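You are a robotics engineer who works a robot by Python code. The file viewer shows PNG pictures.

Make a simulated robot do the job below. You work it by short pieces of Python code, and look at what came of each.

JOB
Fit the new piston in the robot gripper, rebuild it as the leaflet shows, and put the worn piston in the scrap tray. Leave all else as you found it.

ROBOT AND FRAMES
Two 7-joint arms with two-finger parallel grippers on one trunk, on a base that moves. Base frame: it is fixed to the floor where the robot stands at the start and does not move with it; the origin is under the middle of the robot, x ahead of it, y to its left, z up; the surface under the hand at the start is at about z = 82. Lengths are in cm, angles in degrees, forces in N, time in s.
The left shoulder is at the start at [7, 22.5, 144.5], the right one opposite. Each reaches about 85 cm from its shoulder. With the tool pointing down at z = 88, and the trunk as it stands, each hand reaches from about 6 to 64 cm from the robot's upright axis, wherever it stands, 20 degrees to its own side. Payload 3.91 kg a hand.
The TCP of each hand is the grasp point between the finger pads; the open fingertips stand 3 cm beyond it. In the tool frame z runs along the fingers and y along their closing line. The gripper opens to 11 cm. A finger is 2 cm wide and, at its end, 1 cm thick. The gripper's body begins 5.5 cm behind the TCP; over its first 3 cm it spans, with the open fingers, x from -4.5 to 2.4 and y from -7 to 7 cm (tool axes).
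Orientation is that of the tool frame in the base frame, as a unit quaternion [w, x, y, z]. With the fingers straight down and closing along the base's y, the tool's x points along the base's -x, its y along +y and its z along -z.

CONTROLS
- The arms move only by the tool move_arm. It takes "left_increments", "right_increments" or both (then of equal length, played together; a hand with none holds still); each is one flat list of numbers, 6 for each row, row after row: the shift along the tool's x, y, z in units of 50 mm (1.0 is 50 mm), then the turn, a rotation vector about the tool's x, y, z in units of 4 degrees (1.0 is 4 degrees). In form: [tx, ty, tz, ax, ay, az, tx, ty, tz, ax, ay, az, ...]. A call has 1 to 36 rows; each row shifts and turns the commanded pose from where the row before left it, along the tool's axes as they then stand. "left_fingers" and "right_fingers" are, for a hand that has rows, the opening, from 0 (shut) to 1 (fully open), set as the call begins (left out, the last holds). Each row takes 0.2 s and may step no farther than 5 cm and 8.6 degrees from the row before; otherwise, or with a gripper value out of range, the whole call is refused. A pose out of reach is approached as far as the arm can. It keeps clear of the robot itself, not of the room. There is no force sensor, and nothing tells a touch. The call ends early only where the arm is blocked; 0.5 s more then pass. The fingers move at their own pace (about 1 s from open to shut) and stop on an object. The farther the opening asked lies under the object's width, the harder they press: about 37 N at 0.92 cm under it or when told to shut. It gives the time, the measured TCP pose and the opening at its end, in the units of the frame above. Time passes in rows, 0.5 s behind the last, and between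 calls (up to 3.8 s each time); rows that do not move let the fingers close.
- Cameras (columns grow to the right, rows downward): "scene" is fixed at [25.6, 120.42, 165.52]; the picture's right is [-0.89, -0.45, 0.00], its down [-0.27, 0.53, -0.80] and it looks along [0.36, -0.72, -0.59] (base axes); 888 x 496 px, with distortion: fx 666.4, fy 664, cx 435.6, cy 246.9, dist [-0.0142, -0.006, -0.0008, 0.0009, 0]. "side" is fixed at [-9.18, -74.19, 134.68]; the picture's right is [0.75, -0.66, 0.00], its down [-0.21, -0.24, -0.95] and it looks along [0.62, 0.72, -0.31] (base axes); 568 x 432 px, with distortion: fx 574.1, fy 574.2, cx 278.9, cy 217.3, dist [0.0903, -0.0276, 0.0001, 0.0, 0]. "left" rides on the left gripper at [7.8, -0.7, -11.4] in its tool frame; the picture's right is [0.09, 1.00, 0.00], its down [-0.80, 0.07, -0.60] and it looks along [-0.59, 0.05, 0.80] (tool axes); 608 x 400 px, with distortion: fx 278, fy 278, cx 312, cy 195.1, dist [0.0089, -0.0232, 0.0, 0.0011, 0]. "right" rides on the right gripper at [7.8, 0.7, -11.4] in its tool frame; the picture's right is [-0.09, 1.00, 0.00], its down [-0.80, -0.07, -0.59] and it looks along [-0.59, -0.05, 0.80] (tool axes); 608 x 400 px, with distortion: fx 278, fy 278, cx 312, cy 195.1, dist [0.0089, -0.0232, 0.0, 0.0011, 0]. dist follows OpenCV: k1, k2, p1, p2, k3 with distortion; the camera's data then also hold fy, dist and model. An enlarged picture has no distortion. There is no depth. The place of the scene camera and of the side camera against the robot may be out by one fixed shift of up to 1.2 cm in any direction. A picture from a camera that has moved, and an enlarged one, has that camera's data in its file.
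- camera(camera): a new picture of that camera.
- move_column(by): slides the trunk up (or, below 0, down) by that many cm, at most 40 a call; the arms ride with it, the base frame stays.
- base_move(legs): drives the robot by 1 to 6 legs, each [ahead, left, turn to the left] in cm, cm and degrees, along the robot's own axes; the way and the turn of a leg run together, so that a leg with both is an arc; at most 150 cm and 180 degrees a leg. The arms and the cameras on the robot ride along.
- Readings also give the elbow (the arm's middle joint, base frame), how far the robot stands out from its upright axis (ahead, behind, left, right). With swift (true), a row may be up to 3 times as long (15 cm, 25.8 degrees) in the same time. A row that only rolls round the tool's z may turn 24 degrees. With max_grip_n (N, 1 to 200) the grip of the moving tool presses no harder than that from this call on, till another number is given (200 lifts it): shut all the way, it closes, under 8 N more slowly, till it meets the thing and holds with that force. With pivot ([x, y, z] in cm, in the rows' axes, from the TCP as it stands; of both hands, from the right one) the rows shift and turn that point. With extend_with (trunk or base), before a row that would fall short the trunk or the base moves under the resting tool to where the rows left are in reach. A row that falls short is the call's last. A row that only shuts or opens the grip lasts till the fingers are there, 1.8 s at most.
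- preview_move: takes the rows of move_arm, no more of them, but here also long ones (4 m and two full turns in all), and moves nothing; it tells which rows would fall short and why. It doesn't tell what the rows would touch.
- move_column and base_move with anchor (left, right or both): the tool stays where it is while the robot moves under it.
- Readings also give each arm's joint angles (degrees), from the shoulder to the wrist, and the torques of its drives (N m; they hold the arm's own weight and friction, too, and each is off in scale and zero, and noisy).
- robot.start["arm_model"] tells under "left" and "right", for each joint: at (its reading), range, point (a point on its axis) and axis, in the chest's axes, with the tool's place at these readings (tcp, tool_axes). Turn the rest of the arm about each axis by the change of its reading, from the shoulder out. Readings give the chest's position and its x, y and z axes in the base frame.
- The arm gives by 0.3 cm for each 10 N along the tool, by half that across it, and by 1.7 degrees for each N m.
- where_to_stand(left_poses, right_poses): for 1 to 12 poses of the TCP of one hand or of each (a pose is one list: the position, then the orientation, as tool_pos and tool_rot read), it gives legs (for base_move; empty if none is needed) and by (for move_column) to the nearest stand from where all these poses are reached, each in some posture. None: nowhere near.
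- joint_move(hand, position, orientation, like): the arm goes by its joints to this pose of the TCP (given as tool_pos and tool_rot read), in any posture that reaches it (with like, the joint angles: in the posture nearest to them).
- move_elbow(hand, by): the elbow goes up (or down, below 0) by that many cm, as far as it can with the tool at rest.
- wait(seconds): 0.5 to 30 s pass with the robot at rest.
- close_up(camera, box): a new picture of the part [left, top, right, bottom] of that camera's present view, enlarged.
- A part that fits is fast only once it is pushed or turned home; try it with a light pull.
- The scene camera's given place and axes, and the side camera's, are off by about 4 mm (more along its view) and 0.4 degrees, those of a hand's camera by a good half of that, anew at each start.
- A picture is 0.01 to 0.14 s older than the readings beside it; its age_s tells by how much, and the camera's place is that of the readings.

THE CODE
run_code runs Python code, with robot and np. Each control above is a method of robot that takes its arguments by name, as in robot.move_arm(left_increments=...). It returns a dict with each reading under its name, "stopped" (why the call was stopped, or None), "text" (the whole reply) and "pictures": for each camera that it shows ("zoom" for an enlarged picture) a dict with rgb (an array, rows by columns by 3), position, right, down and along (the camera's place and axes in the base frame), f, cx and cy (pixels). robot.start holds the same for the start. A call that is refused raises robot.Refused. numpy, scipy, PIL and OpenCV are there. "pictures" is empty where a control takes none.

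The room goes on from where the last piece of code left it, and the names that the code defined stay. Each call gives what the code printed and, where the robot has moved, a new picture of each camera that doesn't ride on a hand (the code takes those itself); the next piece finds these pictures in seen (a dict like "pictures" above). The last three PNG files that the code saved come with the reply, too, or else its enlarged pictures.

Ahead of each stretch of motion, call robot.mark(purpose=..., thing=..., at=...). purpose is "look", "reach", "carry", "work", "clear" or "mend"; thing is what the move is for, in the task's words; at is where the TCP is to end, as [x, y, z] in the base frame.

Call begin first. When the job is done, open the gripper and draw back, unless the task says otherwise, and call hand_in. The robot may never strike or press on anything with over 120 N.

Request:
begin()

```text
The code runs in /workdir/runs/start0.
t: 0.0
left_tool_pos: [49.85, 17.59, 100.25]
left_tool_rot: [-0.001, 0.0, 1.0, 0.0]
left_grip_width: 10.99
left_joint angles: [10.0, -4.0, 0.6, 89.5, -23.4, -100.1, 23.2]
left_joint torques: [11.06, -2.1, -0.49, 8.09, 0.22, -0.14, -0.09]
left_elbow: [14.14, 20.35, 115.56]
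right_tool_pos: [45.13, -21.15, 108.36]
right_tool_rot: [-0.002, 0.0, 1.0, 0.0]
right_grip_width: 11.0
right_joint angles: [74.9, 48.4, -88.5, 101.5, -82.2, -11.8, 142.2]
right_joint torques: [10.86, 1.63, 6.39, 1.94, -0.04, -0.01, -0.17]
right_elbow: [27.67, -43.56, 139.19]
trunk travel left (down, up): [-94.0, 0.0]
robot x, y, heading: [-0.07, 0.16, -0.0]
stands out: [54.7, 26.5, 28.3, 50.5]
chest position: [0.63, -0.06, 144.48]
chest axes: [[1.0, 0.0, -0.0039], [0.0, 1.0, 0.0007], [0.0039, -0.0007, 1.0]]
at 0 s; pictures: scene, side
```

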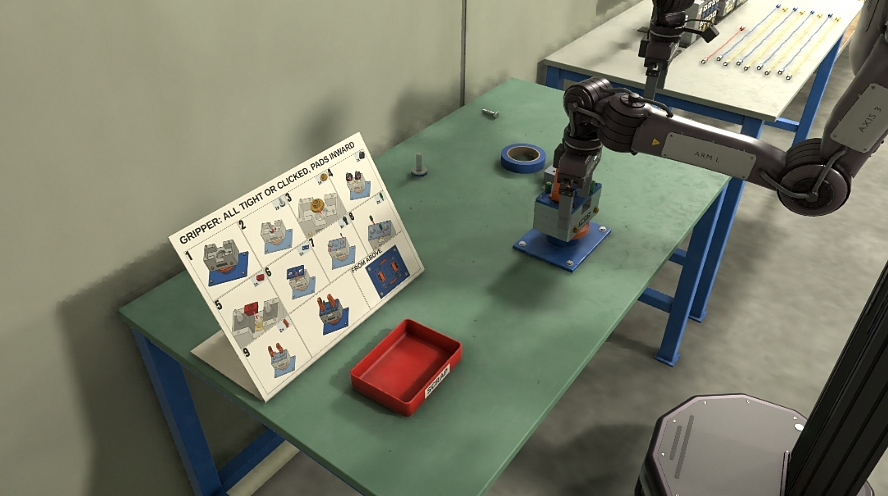

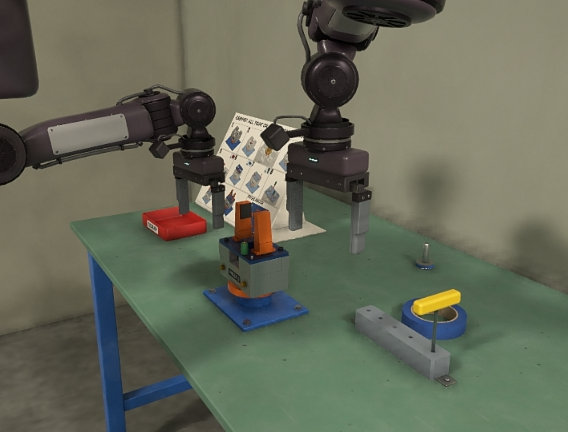

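```python
from PIL import Image
import cv2, os
def sv(p,name):
    Image.fromarray(p['rgb']).save(name)
r=robot.close_up(camera='scene',box=[160,120,440,410]); sv(r['pictures']['zoom'],'a.png'); print(r['pictures']['zoom']['rgb'].shape)
r=robot.close_up(camera='side',box=[190,180,330,340]); sv(r['pictures']['zoom'],'b.png')
r=robot.close_up(camera='side',box=[330,225,500,400]); sv(r['pictures']['zoom'],'c.png')
print(r['text'])
print(robot.start['arm_model'])
print(robot.start.keys())
```

```text
(498, 888, 3)
2.50 times; it has an f, cx and cy of its own
{'left': {'at': [9.99, -3.96, 0.62, 89.51, -23.41, -100.13, 23.15], 'range': [[-66.0, 170.0], [-23.0, 147.0], [-147.0, 147.0], [2.0, 144.0], [-84.0, 84.0], [-115.0, 115.0], [-172.0, 172.0]], 'point': [[6.44, 15.61, 0.03], [6.44, 22.61, 0.03], [8.03, 21.98, -8.81], [13.71, 20.54, -29.07], [42.14, 20.69, -26.25], [48.92, 17.79, -24.88], [48.96, 17.78, -30.38]], 'axis': [[0.0, -1.0, 0.0007], [0.9841, 0.0001, 0.1774], [-0.1769, 0.0697, 0.9818], [-0.0016, -0.9975, 0.0706], [-0.1684, 0.0698, 0.9832], [-0.3932, -0.9195, -0.0021], [-0.0069, 0.0007, 1.0]], 'slides': [False, False, False, False, False, False, False], 'tcp': [49.05, 17.77, -43.88], 'tool_axes': [[-1.0, 0.0, -0.0069], [0.0, 1.0, -0.0007], [0.0069, -0.0007, -1.0]]}, 'right': {'at': [74.88, 48.39, -88.46, 101.52, -82.22, -11.85, 142.2], 'range': [[-66.0, 170.0], [-23.0, 147.0], [-147.0, 147.0], [2.0, 144.0], [-84.0, 84.0], [-115.0, 115.0], [-172.0, 172.0]], 'point': [[6.44, -15.39, 0.06], [6.44, -22.39, 0.06], [12.21, -29.12, -1.47], [27.15, -43.5, -5.38], [45.41, -21.91, -9.46], [44.24, -20.97, -16.81], [44.27, -20.98, -22.31]], 'axis': [[0.0, -1.0, 0.0007], [-0.257, -0.0007, -0.9664], [0.6417, -0.7478, -0.1701], [0.2376, -0.0171, 0.9712], [0.7744, -0.6002, -0.2],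 [0.6131, 0.79, 0.0034], [0.0064, -0.0007, -1.0]], 'slides': [False, False, False, False, False, False, False], 'tcp': [44.36, -20.99, -35.81], 'tool_axes': [[-1.0, 0.0003, -0.0064], [0.0003, 1.0, -0.0007], [0.0064, -0.0007, -1.0]]}}
dict_keys(['stopped', 'text', 't', 'left_tool_pos', 'left_tool_rot', 'left_grip_width', 'left_joint angles', 'left_joint torques', 'left_elbow', 'right_tool_pos', 'right_tool_rot', 'right_grip_width', 'right_joint angles', 'right_joint torques', 'right_elbow', 'trunk travel left (down, up)', 'robot x, y, heading', 'stands out', 'chest position', 'chest axes', 'pictures', 'arm_model'])
at 0 s; pictures: a.png, b.png, c.png
```

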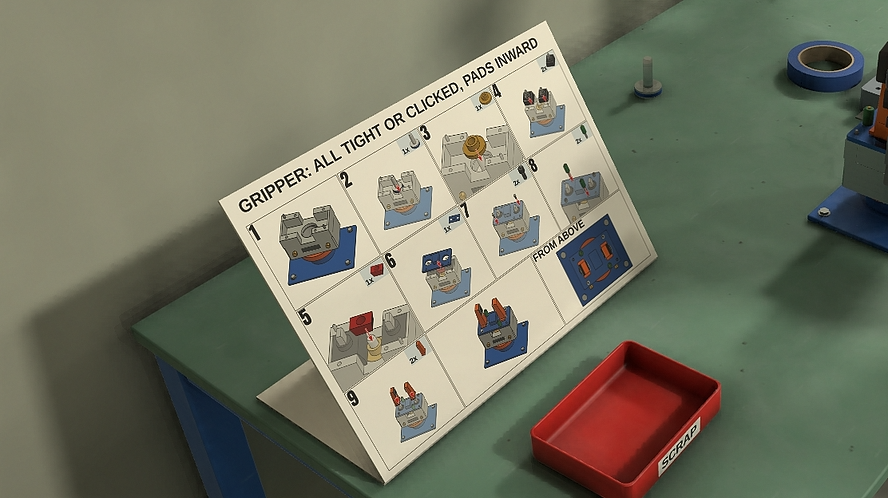

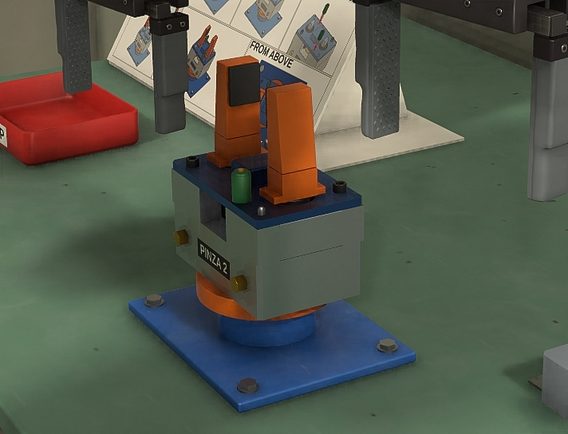

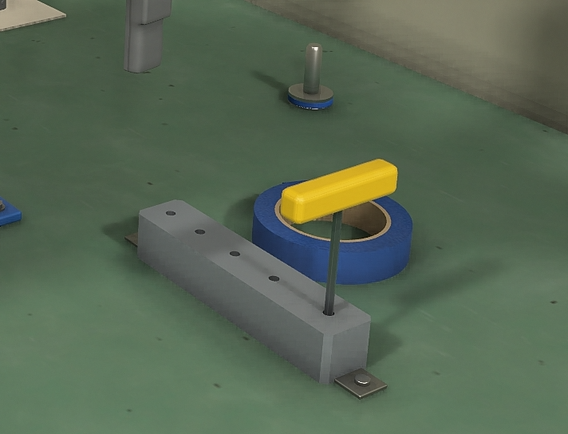

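```python
def zoom(cam,box,name=None):
    r=robot.close_up(camera=cam,box=[float(b) for b in box]); p=r['pictures']['zoom']
    if name: sv(p,name)
    return p
# rectified leaflet from mosaics
zs=[]
for cx_,cy_ in [(230,260),(280,225),(330,190),(250,320),(305,280),(360,230),(290,360),(340,310),(390,270)]:
    zs.append(zoom('scene',[cx_-62,cy_-35,cx_+62,cy_+35]))
print(zs[0].keys(), zs[0]['f'],zs[0]['cx'],zs[0]['cy'],zs[0]['position'],zs[0]['along'])
sv(zs[0],'a.png');sv(zs[1],'b.png');sv(zs[2],'c.png')
```

```text
dict_keys(['position', 'right', 'down', 'along', 'f', 'cx', 'cy', 'age_s', 'rgb']) 4707.6 1900.7 155.3 [ 25.6  120.42 165.52] [ 0.3643 -0.7169 -0.5944]
at 0 s; pictures: a.png, b.png, c.png
```

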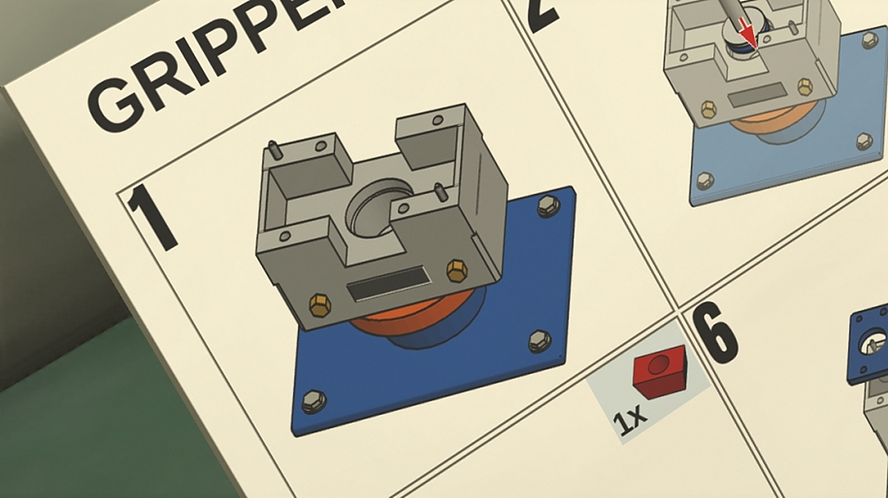

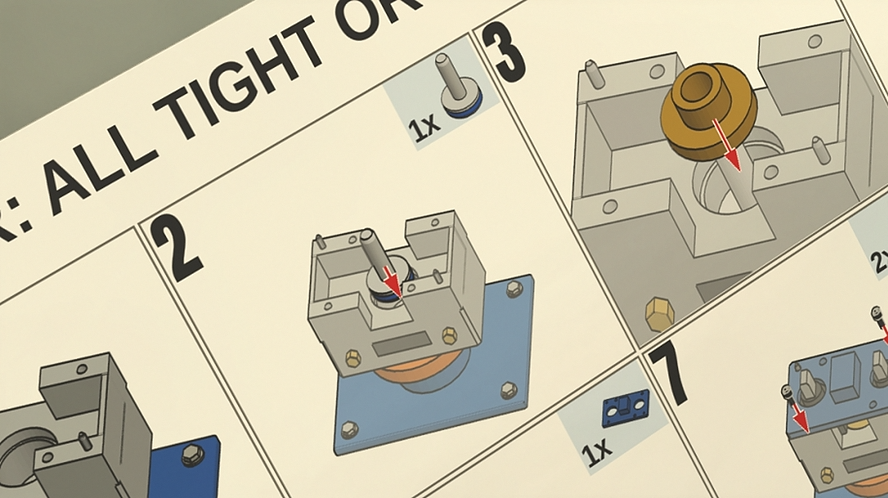

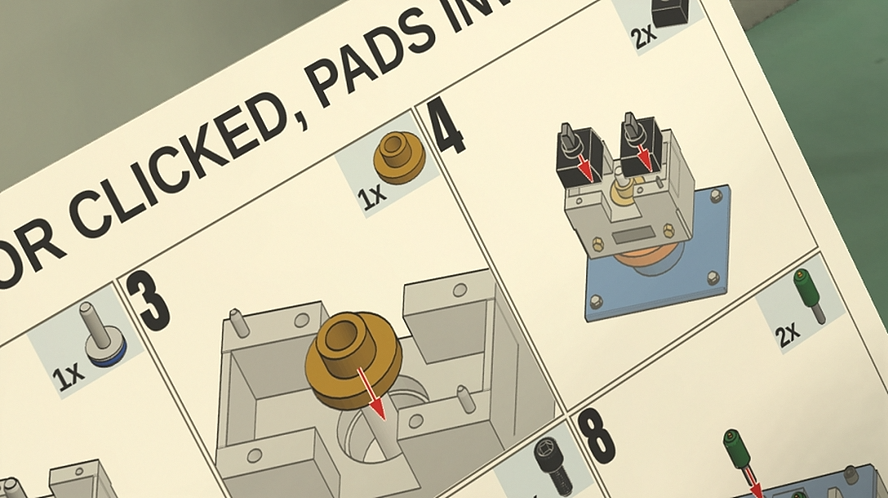

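```python
sv(zs[3],'a.png');sv(zs[4],'b.png');sv(zs[5],'c.png')
```

```text
at 0 s; pictures: a.png, b.png, c.png
```

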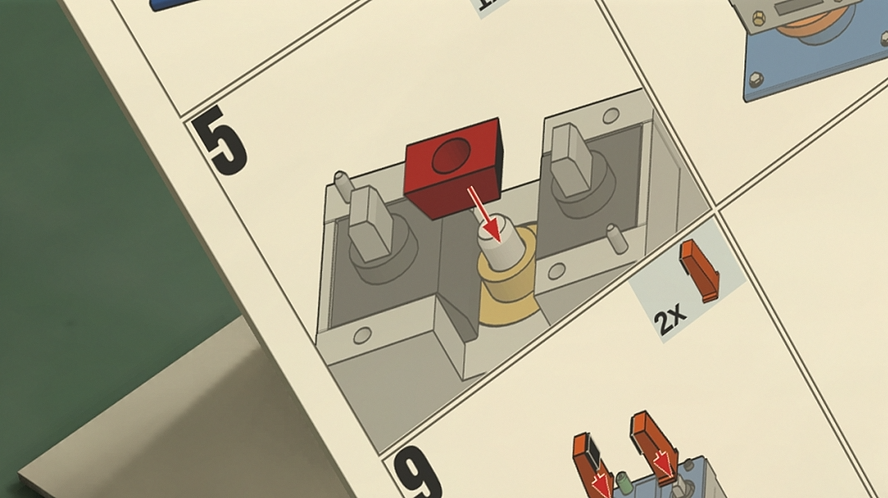

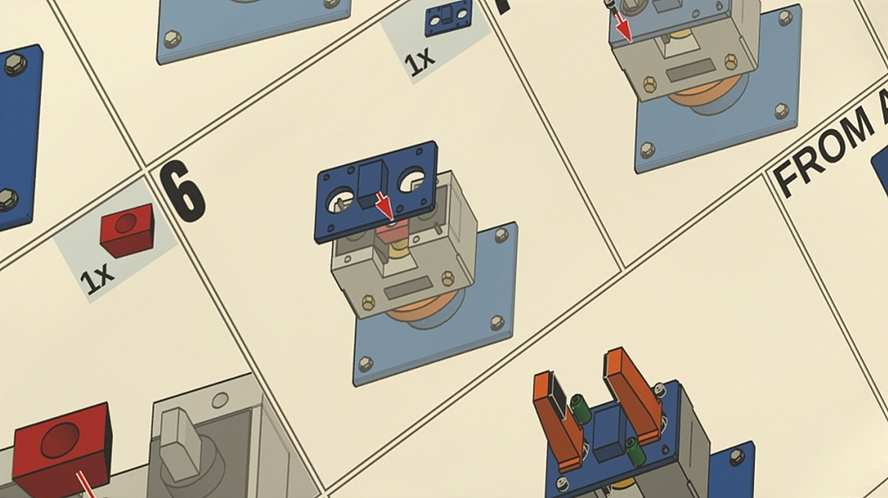

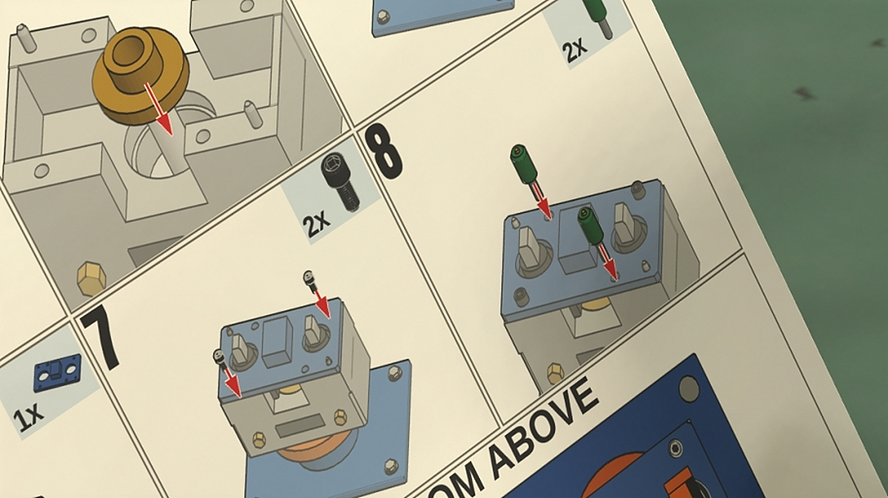

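```python
sv(zs[6],'a.png');sv(zs[7],'b.png');sv(zs[8],'c.png')
```

```text
at 0 s; pictures: a.png, b.png, c.png
```

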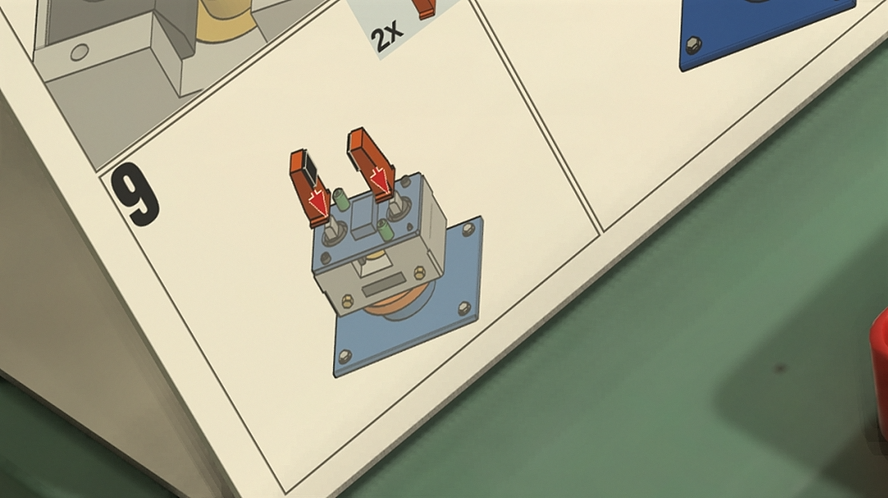

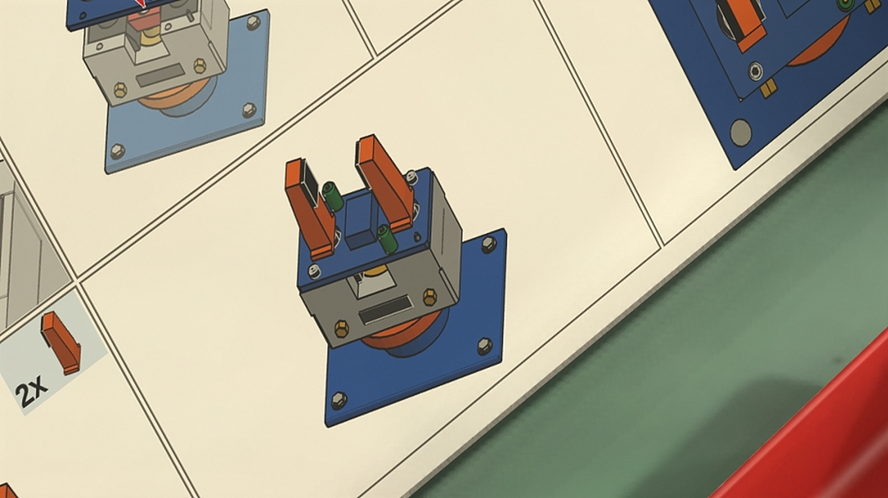

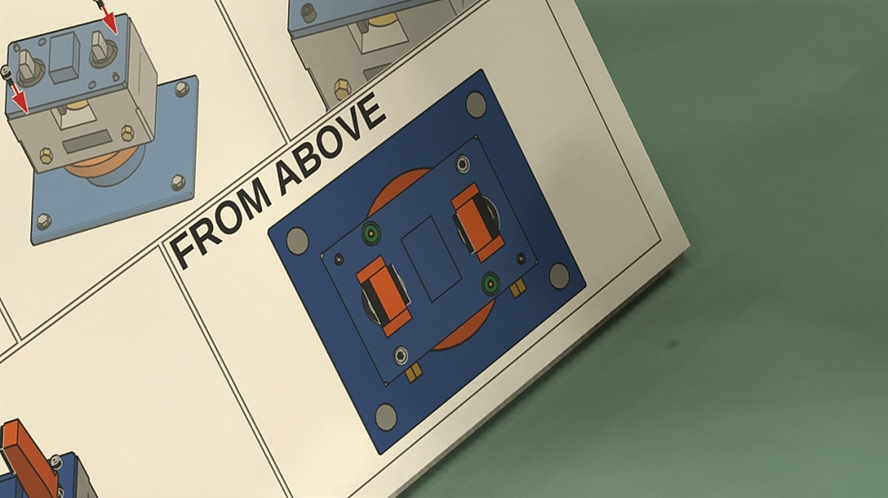

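```python
def cam(c,name=None):
    p=robot.camera(camera=c)['pictures'][c]
    if name: sv(p,name)
    return p
L0=cam('left','a.png');R0=cam('right','b.png')
S0=cam('scene');D0=cam('side')
for p in (L0,R0,S0,D0): print({k:v for k,v in p.items() if k!='rgb'})
zoom('scene',[480,130,650,280],'c.png')
```

```text
{'position': array([ 42.17,  16.95, 111.55]), 'right': array([-0.0875,  0.9961, -0.    ]), 'down': array([0.8012, 0.0703, 0.5942]), 'along': array([ 0.592 ,  0.052 , -0.8043]), 'f': 278.0, 'cx': 312.0, 'cy': 195.1, 'fy': 278.0, 'dist': array([ 0.0089, -0.0232,  0.    ,  0.0011,  0.    ]), 'model': 'radial', 'age_s': 0.026}
{'position': array([ 37.45, -20.54, 119.76]), 'right': array([0.0883, 0.9961, 0.0014]), 'down': array([ 0.8018, -0.0719,  0.5933]), 'along': array([ 0.591 , -0.0514, -0.805 ]), 'f': 278.0, 'cx': 312.0, 'cy': 195.1, 'fy': 278.0, 'dist': array([ 0.0089, -0.0232,  0.    ,  0.0011,  0.    ]), 'model': 'radial', 'age_s': 0.03}
{'position': array([ 25.6 , 120.42, 165.52]), 'right': array([-0.8915, -0.453 ,  0.    ]), 'down': array([-0.2693,  0.5299, -0.8042]), 'along': array([ 0.3643, -0.7169, -0.5944]), 'f': 666.4, 'cx': 435.6, 'cy': 246.9, 'fy': 664.0, 'dist': array([-0.0142, -0.006 , -0.0008,  0.0009,  0.    ]), 'model': 'radial', 'age_s': 0.076}
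{'position': array([ -9.18, -74.19, 134.68]), 'right': array([ 0.7547, -0.656 ,  0.    ]), 'down': array([-0.2059, -0.2369, -0.9495]), 'along': array([ 0.6229,  0.7166, -0.3139]), 'f': 574.1, 'cx': 278.9, 'cy': 217.3, 'fy': 574.2, 'dist': array([ 0.0903, -0.0276,  0.0001,  0.    ,  0.    ]), 'model': 'radial', 'age_s': 0.061}
at 0 s; pictures: a.png, b.png, c.png
```

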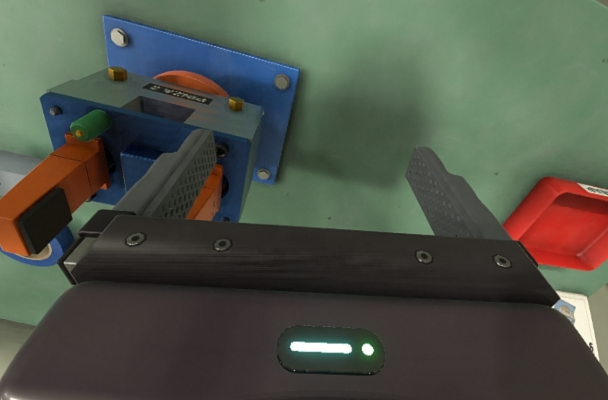

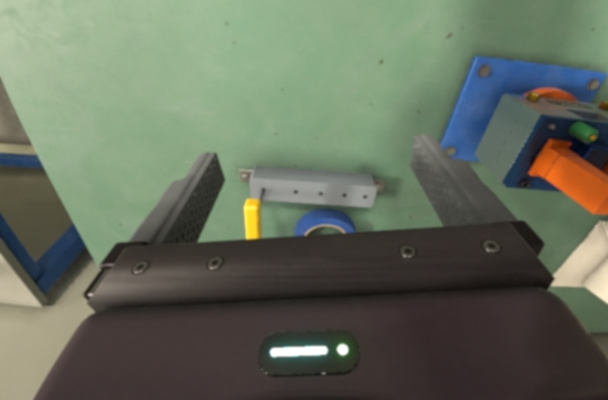

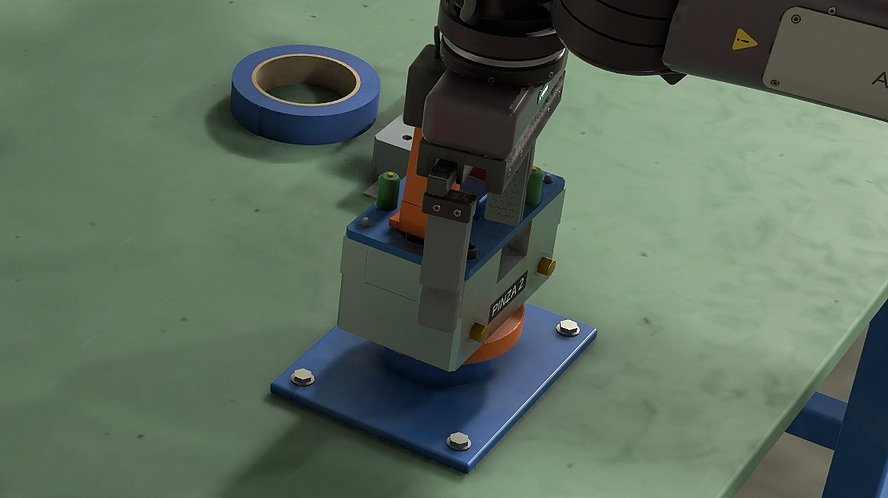

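```python
ZL=zoom('left',[0,0,320,260],'a.png')
ZR=zoom('right',[420,40,608,230],'b.png')
ZD=zoom('side',[200,190,320,335],'c.png')
ZS=zoom('scene',[505,165,620,275])
for p in (ZL,ZR,ZD,ZS): print({k:v for k,v in p.items() if k!='rgb'},p['rgb'].shape)
```

```text
{'position': array([ 42.17,  16.95, 111.55]), 'right': array([-0.0875,  0.9961, -0.    ]), 'down': array([0.8012, 0.0703, 0.5942]), 'along': array([ 0.592 ,  0.052 , -0.8043]), 'f': 392.4, 'cx': 493.8, 'cy': 301.6, 'age_s': 0.026} (397, 608, 3)
{'position': array([ 37.45, -20.54, 119.76]), 'right': array([0.0883, 0.9961, 0.0014]), 'down': array([ 0.8018, -0.0719,  0.5933]), 'along': array([ 0.591 , -0.0514, -0.805 ]), 'f': 559.3, 'cx': -96.0, 'cy': 325.0, 'age_s': 0.03} (397, 608, 3)
{'position': array([ -9.18, -74.19, 134.68]), 'right': array([ 0.7547, -0.656 ,  0.    ]), 'down': array([-0.2059, -0.2369, -0.9495]), 'along': array([ 0.6229,  0.7166, -0.3139]), 'f': 1723.9, 'cx': 340.5, 'cy': 81.9, 'age_s': 0.061} (434, 568, 3)
{'position': array([ 25.6 , 120.42, 165.52]), 'right': array([-0.8915, -0.453 ,  0.    ]), 'down': array([-0.2693,  0.5299, -0.8042]), 'along': array([ 0.3643, -0.7169, -0.5944]), 'f': 3005.0, 'cx': -128.5, 'cy': 370.8, 'age_s': 0.076} (498, 888, 3)
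at 0 s; pictures: a.png, b.png, c.png
```

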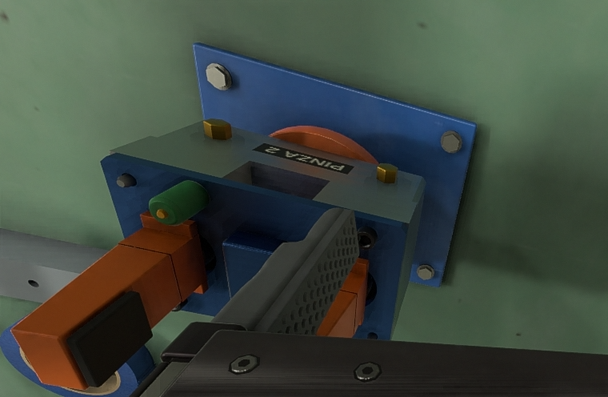

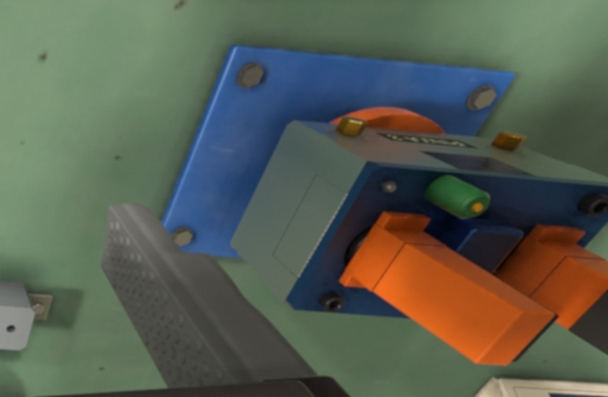

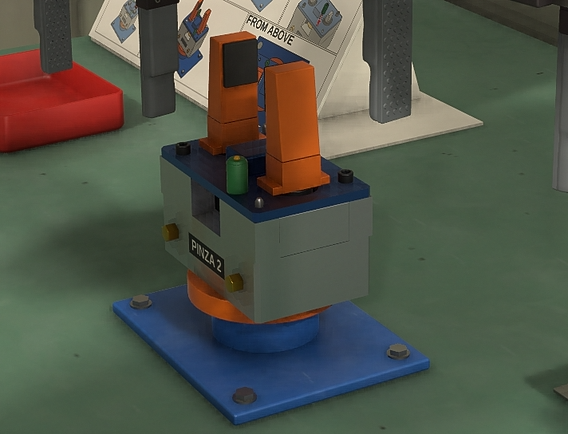

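```python
np.set_printoptions(precision=2,suppress=True,linewidth=150)
def Rcam(p): 
    M=np.array([p['right'],p['down'],p['along']],float)
    U,_,Vt=np.linalg.svd(M); return U@Vt
def Kd(p):
    K=np.array([[p['f'],0,p['cx']],[0,p.get('fy',p['f']),p['cy']],[0,0,1.]])
    d=np.array(p.get('dist',np.zeros(5)),float); return K,d
def ray(p,u,v):
    K,d=Kd(p); x=cv2.undistortPoints(np.array([[[u,v]]],float),K,d)[0,0]
    w=Rcam(p).T@np.array([x[0],x[1],1]); return np.array(p['position'],float),w/np.linalg.norm(w)
def proj(p,X):
    X=np.atleast_2d(np.array(X,float)); K,d=Kd(p)
    Xc=(X-p['position'])@Rcam(p).T
    return cv2.projectPoints(Xc,np.zeros(3),np.zeros(3),K,d)[0][:,0].squeeze()
def onz(p,u,v,z):
    o,w=ray(p,u,v); return o+w*(z-o[2])/w[2]
def tri(*obs):
    A=np.zeros((3,3));b=np.zeros(3);rs=[]
    for p,u,v in obs:
        o,w=ray(p,u,v);M=np.eye(3)-np.outer(w,w);A+=M;b+=M@o;rs.append((o,M))
    X=np.linalg.solve(A,b); return X,np.array([np.linalg.norm(M@(X-o)) for o,M in rs])
print('plate front right',tri((ZL,193,43),(ZR,231,45),(ZD,234,418)))
print('plate front left',tri((ZL,476,124),(ZR,515,72),(ZD,112,303)))
print('bolt FR',tri((ZL,217,75),(ZR,251,75),(ZD,245,394)))
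print('bolt FL',tri((ZL,451,142),(ZR,483,98),(ZD,140,299)))
print('bolt BR',tri((ZR,183,237),(ZD,398,349)))
print('sensor',tri((ZL,161,214),(ZR,478,207),(ZD,236,157)))
print('pin',tri((ZL,121,182),(ZR,391,187),(ZD,259,199)))
print('screw L',tri((ZL,367,239),(ZR,598,207),(ZD,183,145)))
print('screw R',tri((ZR,332,303),(ZD,346,172)))
print('cover FR',tri((ZL,101,157),(ZR,368,163),(ZD,254,213)))
sv(ZS,'a.png')
ZD2=zoom('side',[215,195,305,285],'b.png')
ZD3=zoom('side',[345,280,475,395],'c.png')
```

```text
plate front right (array([45.52, -1.36, 83.21]), array([0.37, 0.32, 0.41]))
plate front left (array([48.51, 16.07, 83.53]), array([0.34, 0.33, 0.39]))
bolt FR (array([47.16, -0.14, 83.76]), array([0.45, 0.21, 0.45]))
bolt FL (array([49.73, 14.47, 84.  ]), array([0.37, 0.33, 0.41]))
bolt BR (array([57.45, -2.8 , 84.72]), array([0.16, 0.16]))
sensor (array([50.13,  4.01, 96.99]), array([0.39, 0.25, 0.52]))
pin (array([49.71,  1.32, 95.19]), array([0.42, 0.23, 0.52]))
screw L (array([51.56, 11.59, 95.26]), array([0.46, 0.3 , 0.56]))
screw R (array([55.04, -0.66, 96.65]), array([0.1, 0.1]))
cover FR (array([48.77,  0.47, 94.67]), array([0.37, 0.43, 0.61]))
at 0 s; pictures: a.png, b.png, c.png
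```

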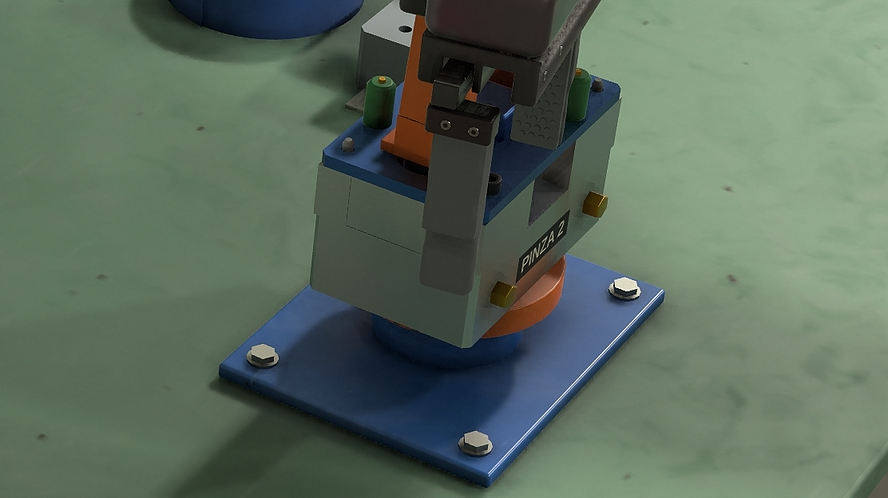

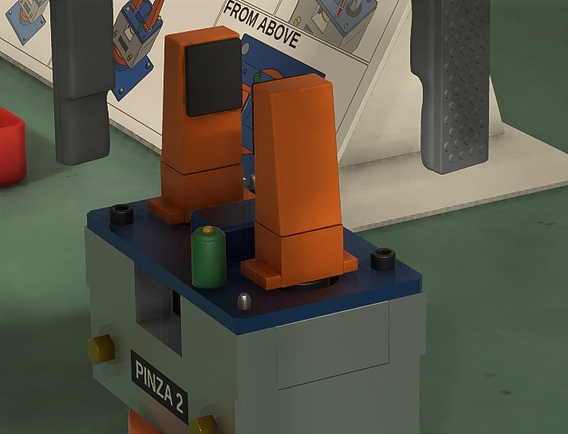

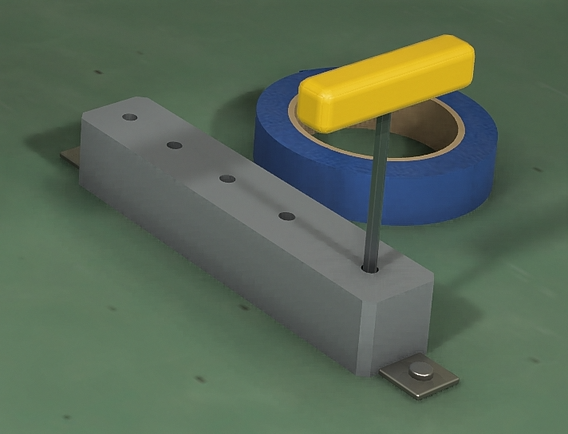

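```python
print('plate front right',tri((ZL,193,43),(ZR,231,45)))
print('plate front left',tri((ZL,476,124),(ZR,515,72)))
print('bolt FR',tri((ZL,217,75),(ZR,251,75)))
print('bolt FL',tri((ZL,451,142),(ZR,483,98)))
print('sensor',tri((ZL,161,214),(ZR,478,207)))
print('pin',tri((ZL,121,182),(ZR,391,187)))
print('screw L',tri((ZL,367,239),(ZR,598,207)))
print('cover FR',tri((ZL,101,157),(ZR,368,163)))
ZL2=zoom('left',[20,70,150,180],'a.png')
ZL3=zoom('left',[0,130,130,270],'b.png')
ZR2=zoom('right',[230,150,400,240],'c.png')
```

```text
plate front right (array([45.46, -1.41, 82.62]), array([0.12, 0.12]))
plate front left (array([48.52, 16.27, 82.85]), array([0.11, 0.11]))
bolt FR (array([47.06, -0.12, 83.28]), array([0.19, 0.19]))
bolt FL (array([49.76, 14.64, 83.32]), array([0.14, 0.14]))
sensor (array([50.09,  3.99, 96.6 ]), array([0.13, 0.13]))
pin (array([49.65,  1.32, 94.79]), array([0.14, 0.14]))
screw L (array([51.57, 11.67, 94.75]), array([0.17, 0.17]))
cover FR (array([48.77,  0.38, 94.1 ]), array([0.04, 0.04]))
at 0 s; pictures: a.png, b.png, c.png
```

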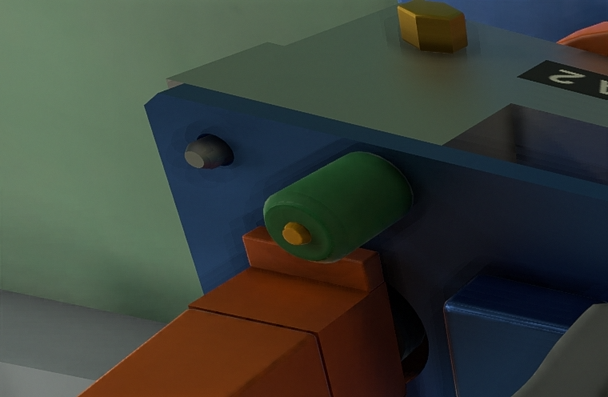

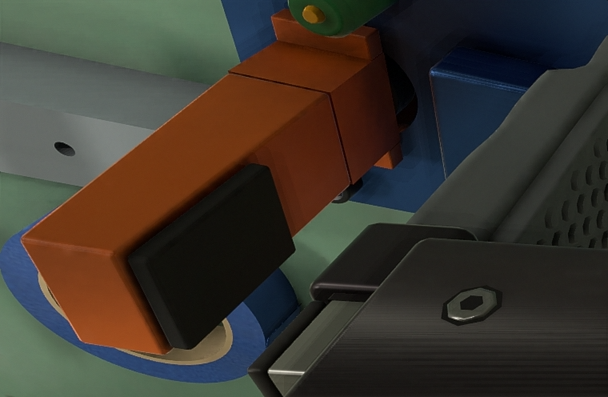

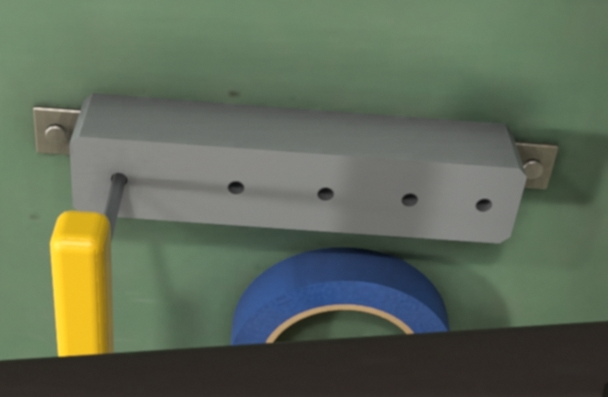

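```python
ZS_p=zoom('scene',[370,120,520,204],'a.png')
ZD_p=zoom('side',[340,195,445,275],'b.png')
ZD_f=zoom('side',[165,160,260,235],'c.png')
```

```text
at 0 s; pictures: a.png, b.png, c.png
```

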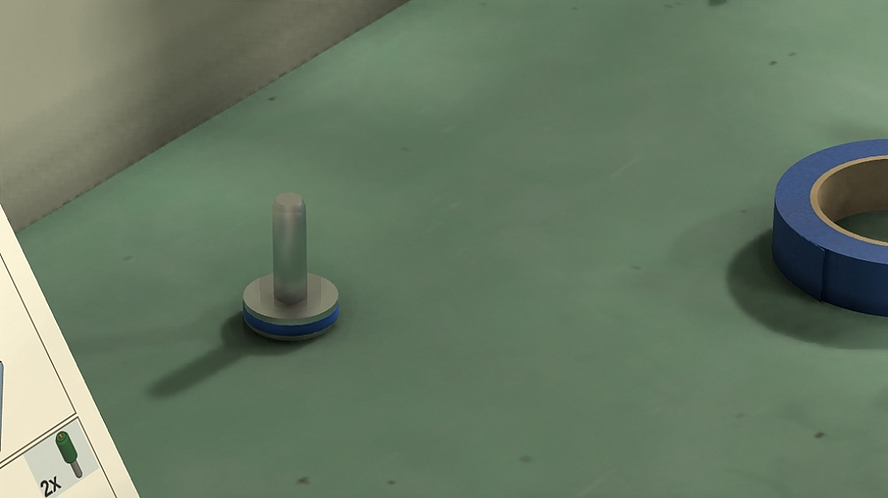

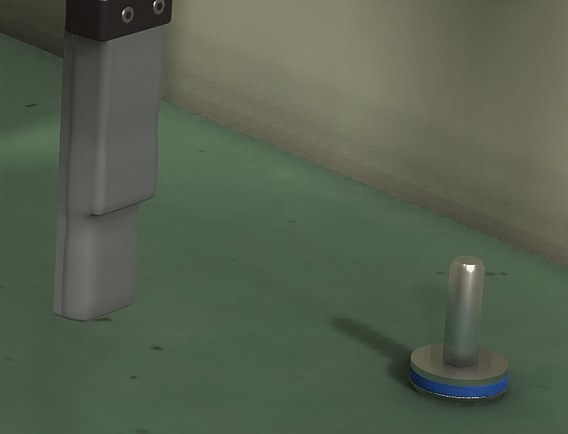

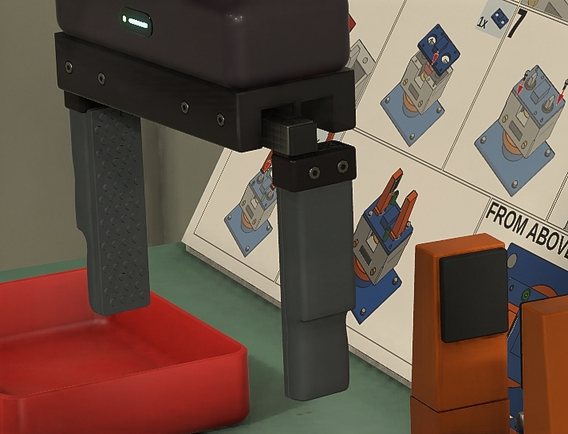

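```python
ZS_t=zoom('scene',[320,310,510,420],'a.png')
ZS_r=zoom('scene',[590,40,740,124],'b.png')
ZD_r=zoom('side',[275,175,385,260],'c.png')
```

```text
at 0 s; pictures: a.png, b.png, c.png
```

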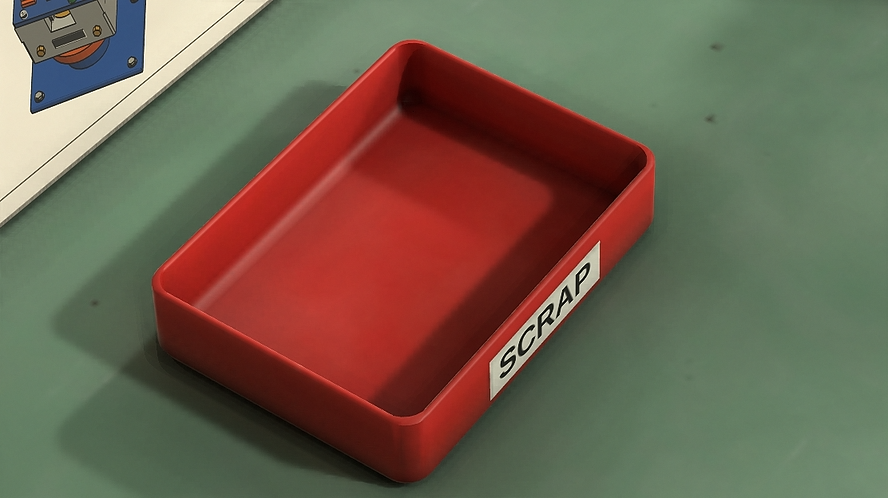

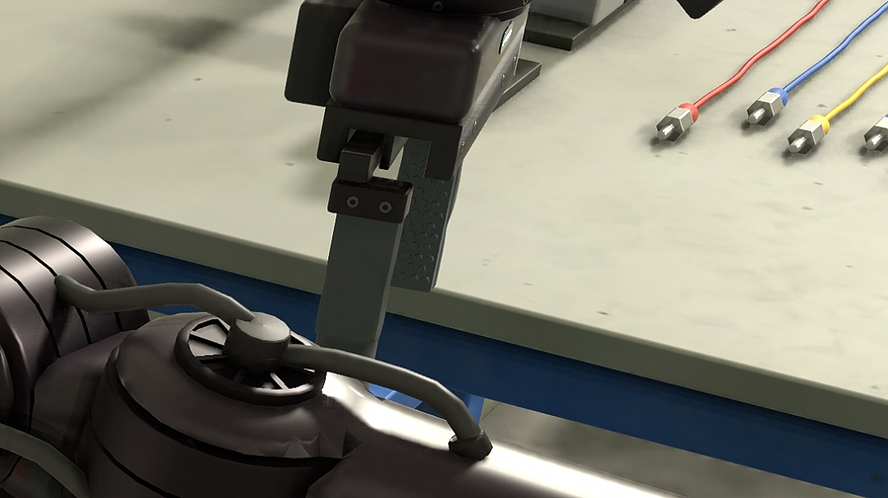

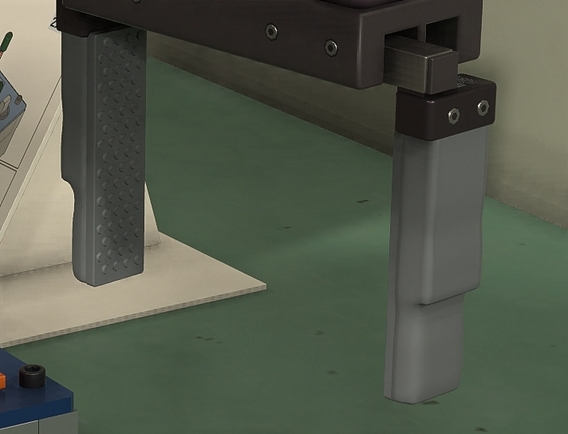

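```python
from scipy.spatial.transform import Rotation as Ro
from scipy.optimize import least_squares
from PIL import ImageDraw
def q2R(q): return Ro.from_quat([q[1],q[2],q[3],q[0]]).as_matrix()
def R2q(R):
    q=Ro.from_matrix(R).as_quat(); return [q[3],q[0],q[1],q[2]]
ST={k:robot.start[k] for k in robot.start if k not in('pictures','arm_model')}
def tag(p,c,st=None):
    st=st or ST
    p['cam']=c; p['st']={k:st[k] for k in st if k not in('pictures','text')}; return p
for p in (ZL,ZL2,ZL3,L0): tag(p,'left')
for p in (ZR,ZR2,R0): tag(p,'right')
for p in (ZD,ZD2,ZD3,ZD_p,ZD_f,ZD_r,D0): tag(p,'side')
for p in (ZS,ZS_p,ZS_t,ZS_r,S0): tag(p,'scene')
def zoom(c,box,name=None):
    r=robot.close_up(camera=c,box=[float(b) for b in box]); p=tag(r['pictures']['zoom'],c)
    if name: sv(p,name)
    return p
def cam(c,name=None):
    p=tag(robot.camera(camera=c)['pictures'][c],c)
    if name: sv(p,name)
    return p
r=robot.camera(camera='left'); print(r.keys())
print(ST['left_tool_pos'],ST['left_tool_rot'])
ZLa=zoom('left',[100,130,260,270],'a.png')
ZLb=zoom('left',[380,130,540,280],'b.png')
ZRa=zoom('right',[110,135,270,285])
ZRb=zoom('right',[370,120,530,270])
Image.fromarray(np.hstack([ZRa['rgb'],ZRb['rgb']])).save('c.png')
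```

```text
dict_keys(['stopped', 'text', 'taken', 'pictures'])
[49.85, 17.59, 100.25] [-0.001, 0.0, 1.0, 0.0]
at 0 s; pictures: a.png, b.png, c.png
```

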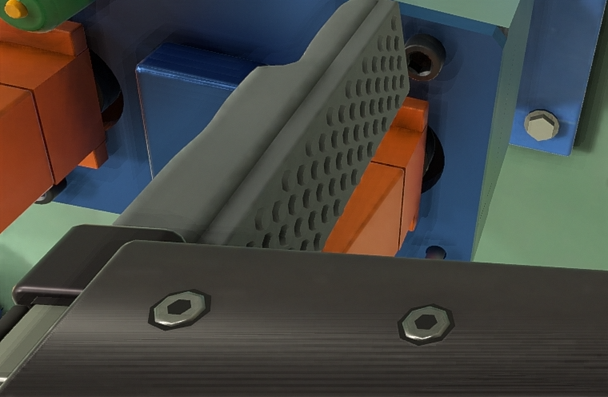

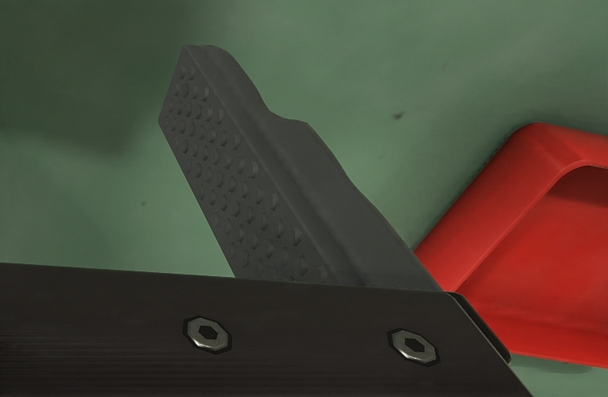

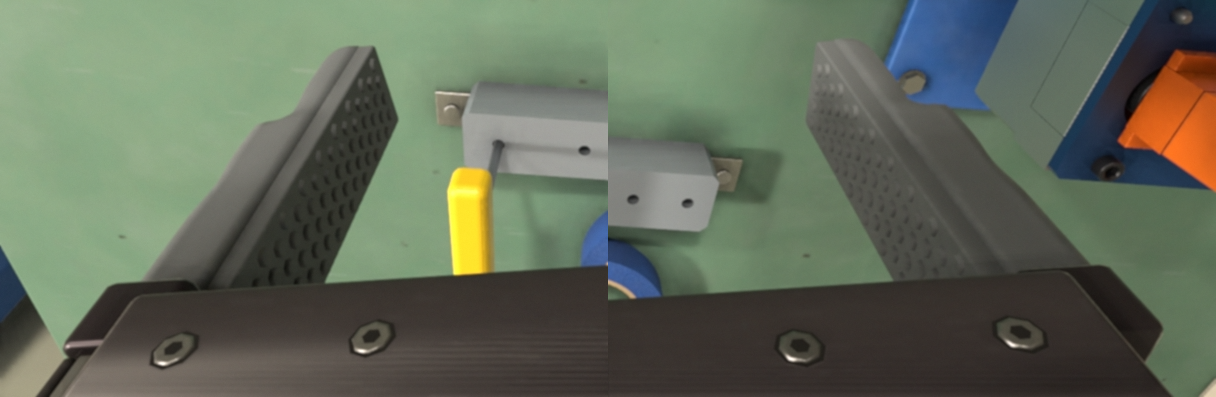

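```python
PR={}  # name: (prior, sigma)
def par(n,v,s): PR[n]=(v,s); P.setdefault(n,v)
P={}
for c,st,sr in (('left',.25,.25),('right',.25,.25),('side',.9,.4),('scene',.9,.4)):
    for i in range(3): par(f'{c}_t{i}',0,st); par(f'{c}_r{i}',0,sr)
def cpose(p,Q=None):
    Q=Q or P; c=p['cam']; R=Rcam(p)
    t=np.array([Q[f'{c}_t{i}'] for i in range(3)]); r=np.radians([Q[f'{c}_r{i}'] for i in range(3)])
    pos=np.array(p['position'],float)+R.T@t
    k=p.get('pk')
    if k and f'{k}_0' in Q: pos=pos+np.array([Q[f'{k}_{i}'] for i in range(3)])
    return pos, Ro.from_rotvec(r).as_matrix()@R
def proj(p,X,Q=None):
    X=np.atleast_2d(np.array(X,float)); K,d=Kd(p); o,R=cpose(p,Q)
    Xc=(X-o)@R.T
    if not d.any(): return (Xc[:,:2]/Xc[:,2:]*[K[0,0],K[1,1]]+K[:2,2]).squeeze()
    return cv2.projectPoints(Xc,np.zeros(3),np.zeros(3),K,d)[0][:,0].squeeze()
def ray(p,u,v):
    K,d=Kd(p); x=cv2.undistortPoints(np.array([[[u,v]]],float),K,d)[0,0]; o,R=cpose(p)
    w=R.T@np.array([x[0],x[1],1]); return o,w/np.linalg.norm(w)
def Rz(d):
    a=np.radians(d); return np.array([[np.cos(a),-np.sin(a),0],[np.sin(a),np.cos(a),0],[0,0,1]])
def U(a,b,z,Q=None):
    Q=Q or P; return np.array([Q['ux'],Q['uy'],0])+Rz(Q['uth'])@np.array([a,b,z])
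def toU(X): return Rz(-P['uth'])@(np.array(X)-[P['ux'],P['uy'],0])
def Tl(st,h,v): return np.array(st[h+'_tool_pos'])+q2R(st[h+'_tool_rot'])@np.array(v,float)
for n,v,s in [('ux',53.5,2),('uy',6.3,2),('uth',-10,3),('pa',7,2),('pb',9,2),('pz',82.7,2),('ba',5.5,2),('bb',7.5,2),('bz',83.3,2),
  ('sa',2.8,2),('sb',2.8,2),('sz',96.6,2),('da',2.7,2),('db',5.5,2),('dz',94.8,2),('ka',2.7,2),('kb',5,2),('kz',94.8,2),
  ('rx',1.8,2),('ry1',2.5,2),('ry2',4.5,2),('rz',-6.2,2),('fx',.5,1),('fy',7,1),('fz',-4.5,2),('tx',.9,.1),('tz',2.95,.1),
  ('hx',59,3),('hy',-24,3),('hth',-10,5),('hz',86,2),('h1',5,2),('hd',3.5,2),('npx',82,5),('npy',3,5),('npz',88,2)]: par(n,v,s)
def H(i,Q=None,dz=0):
    Q=Q or P; s=0 if i==0 else Q['h1']+(i-1)*Q['hd']
    return np.array([Q['hx'],Q['hy'],Q['hz']+dz])+Rz(Q['hth'])@np.array([0,s,0])
F={}
for nm,(sa,sb) in dict(FR=(-1,-1),FL=(-1,1),BR=(1,-1),BL=(1,1)).items():
    F['plate'+nm]=lambda Q,st,sa=sa,sb=sb:U(sa*Q['pa'],sb*Q['pb'],Q['pz'],Q)
    F['bolt'+nm]=lambda Q,st,sa=sa,sb=sb:U(sa*Q['ba'],sb*Q['bb'],Q['bz'],Q)
for nm,s in (('F',-1),('B',1)):
    F['sens'+nm]=lambda Q,st,s=s:U(s*Q['sa'],s*Q['sb'],Q['sz'],Q)
    F['pin'+nm]=lambda Q,st,s=s:U(s*Q['da'],s*Q['db'],Q['dz'],Q)
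    F['screw'+nm]=lambda Q,st,s=s:U(s*Q['ka'],-s*Q['kb'],Q['kz'],Q)
for h in('left','right'):
    for i,(s,k) in enumerate([(-1,'ry2'),(-1,'ry1'),(1,'ry1'),(1,'ry2')]):
        F[f'{h}rail{i}']=lambda Q,st,h=h,s=s,k=k:Tl(st,h,[Q['rx'],s*Q[k],Q['rz']])
    for sx,nx in((1,'p'),(-1,'m')):
        for sy,ny in((1,'p'),(-1,'m')):
            F[f'{h}fs{nx}{ny}']=lambda Q,st,h=h,sx=sx,sy=sy:Tl(st,h,[sx*Q['fx'],sy*(Q['fy']-5.5+st[h+'_grip_width']/2),Q['fz']])
            F[f'{h}tip{nx}{ny}']=lambda Q,st,h=h,sx=sx,sy=sy:Tl(st,h,[sx*Q['tx'],sy*(st[h+'_grip_width']/2),Q['tz']])
for i in range(5): F[f'H{i}']=lambda Q,st,i=i:H(i,Q)
F['np']=lambda Q,st:np.array([Q['npx'],Q['npy'],Q['npz']])
OB=[]
def ob(p,sig=1.2,**kw):
    for k,v in kw.items(): OB.append((p,k,np.array(v,float),sig))
ob(ZL,1.2,plateFR=(194,44),plateFL=(475,124),boltFR=(217,75),boltFL=(451,142),screwF=(367,239))
ob(ZL2,1.5,pinF=(194,159),sensF=(293,235))
ob(ZLa,1.2,boltBL=(541,126),screwF=(424,62),leftrail0=(179,307),leftrail1=(426,323))
ob(ZLb,1.2,leftrail2=(208,332),leftrail3=(413,345))
ob(ZLb,3,lefttippp=(184,45),lefttipmp=(158,121))
ob(ZLa,3,lefttipmm=(409,88))
ob(ZR,1.5,plateFR=(232,45),plateFL=(515,72),boltFR=(251,75),boltFL=(483,98),sensF=(479,207),pinF=(391,187),screwF=(599,207))
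ob(ZRb,1.5,boltBR=(914-608,83),screwB=(1110-608,171),pinF=(1185-608,17),rightrail2=(800-608,345),rightrail3=(1020-608,332))
ob(ZRa,1.5,rightrail0=(174,348),rightrail1=(372,336))
ob(ZRa,3,righttippm=(373,46),righttipmm=(398,120)); ob(ZRb,3,righttippp=(818-608,43),righttipmp=(807-608,118))
ob(ZR2,1.5,H0=(119,178),H1=(236,187),H2=(325,194),H3=(409,199),H4=(484,205))
ob(ZL3,1.5,H4=(65,149))
ob(ZD,1.5,plateFR=(234,418),plateFL=(112,303),plateBR=(430,361),boltFR=(245,393),boltFL=(140,298),boltBR=(398,348))
ob(ZD2,1.2,sensF=(209,228),pinF=(244,295),screwF=(121,208),screwB=(383,252))
ob(ZD3,1.2,H0=(370,269),H1=(287,216),H2=(227,178),H3=(174,145),H4=(130,117))
ob(ZD_f,1.2,leftrail3=(68,66),leftrail2=(101,79),leftrail1=(185,107),leftrail0=(220,120),leftfspm=(314,172),leftfsmm=(343,166))
ob(ZD_r,1.2,rightrail1=(271,32),rightrail0=(331,48),rightfspm=(454,116),rightfsmm=(483,107))
ob(ZD_r,3,righttippm=(385,398),righttippp=(95,285),righttipmp=(144,271))
ob(ZD_p,2,np=(466,260))
ob(ZS,1.2,boltFR=(626,284),boltFL=(475,439),boltBL=(262,352),sensB=(382,78),sensF=(580,70),pinB=(348,140),pinF=(598,81),leftfsmp=(446,125),leftfspp=(474,132),H4=(405,29))
ob(ZS,2,plateFR=(664,290),plateFL=(489,477),plateBL=(219,366))
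ob(ZS_r,1.2,rightfsmp=(353,202),rightfspp=(386,207))
ob(ZS_p,2,np=(289,199))
def solve(show=2.5,fix=()):
    names=[n for n in PR if n not in fix]; x0=np.array([P[n] for n in names],float)
    mu=np.array([PR[n][0] for n in names]);sg=np.array([PR[n][1] for n in names])
    def res(x):
        Q=dict(P);Q.update(zip(names,x))
        return np.concatenate([(proj(p,F[k](Q,p['st']),Q)-uv)/s for p,k,uv,s in OB]+[(x-mu)/sg])
    s=least_squares(res,x0,loss='soft_l1',f_scale=2,x_scale=sg)
    P.update(zip(names,s.x)); C=np.linalg.inv(s.jac.T@s.jac); global SD; SD=dict(zip(names,np.sqrt(np.diag(C))))
    r=res(s.x)[:2*len(OB)].reshape(-1,2)
    print('rms',np.sqrt((r**2).mean()))
    for (p,k,uv,sg_),e in zip(OB,r):
        if np.linalg.norm(e)>show: print('  ',p['cam'],k,uv,e*sg_)
def showP(pre=None): print('; '.join(f'{n}={P[n]:.2f}±{SD.get(n,0):.2f}' for n in P if pre is None or any(n.startswith(x) for x in pre)))
solve(); showP()
```

```text
rms 4.117652300637792
   right H3 [409. 199.] [-5.25 -1.1 ]
   left H4 [ 65. 149.] [77.66 12.76]
   side H1 [287. 216.] [-2.79 -1.67]
   side H3 [174. 145.] [3.18 1.65]
   scene sensF [580.  70.] [-3.5   0.46]
   scene H4 [405.  29.] [ 3.15 -2.47]
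left_t0=-0.20±0.02; left_r0=0.14±0.12; left_t1=0.04±0.06; left_r1=-0.24±0.12; left_t2=0.23±0.09; left_r2=0.08±0.07; right_t0=-0.05±0.02; right_r0=-0.01±0.10; right_t1=-0.21±0.06; right_r1=0.16±0.08; right_t2=-0.01±0.09; right_r2=-0.21±0.07; side_t0=0.01±0.17; side_r0=0.31±0.06; side_t1=0.48±0.13; side_r1=0.11±0.11; side_t2=0.83±0.25; side_r2=-0.09±0.09; scene_t0=-0.51±0.20; scene_r0=0.01±0.11; scene_t1=0.38±0.24; scene_r1=0.01±0.11; scene_t2=-0.03±0.35; scene_r2=-0.21±0.07; ux=53.94±0.04; uy=6.25±0.04; uth=-10.09±0.13; pa=6.93±0.03; pb=8.91±0.04; pz=82.65±0.12; ba=5.49±0.03; bb=7.50±0.03; bz=83.24±0.12; sa=3.30±0.03; sb=2.89±0.03; sz=96.49±0.10; da=3.24±0.03; db=5.60±0.03; dz=94.67±0.10; ka=3.23±0.03; kb=4.86±0.03; kz=94.75±0.11; rx=2.32±0.04; ry1=2.52±0.02; ry2=4.60±0.03; rz=-6.39±0.10; fx=0.55±0.02; fy=7.14±0.05; fz=-4.87±0.10; tx=0.94±0.03; tz=2.90±0.09; hx=60.45±0.10; hy=-30.04±0.08; hth=-10.08±0.29; hz=85.73±0.14; h1=5.03±0.08; hd=3.49±0.03; npx=94.24±0.18; npy=-4.70±0.12; npz=87.67±0.16
at 0 s; pictures: none, as the robot has not moved
```

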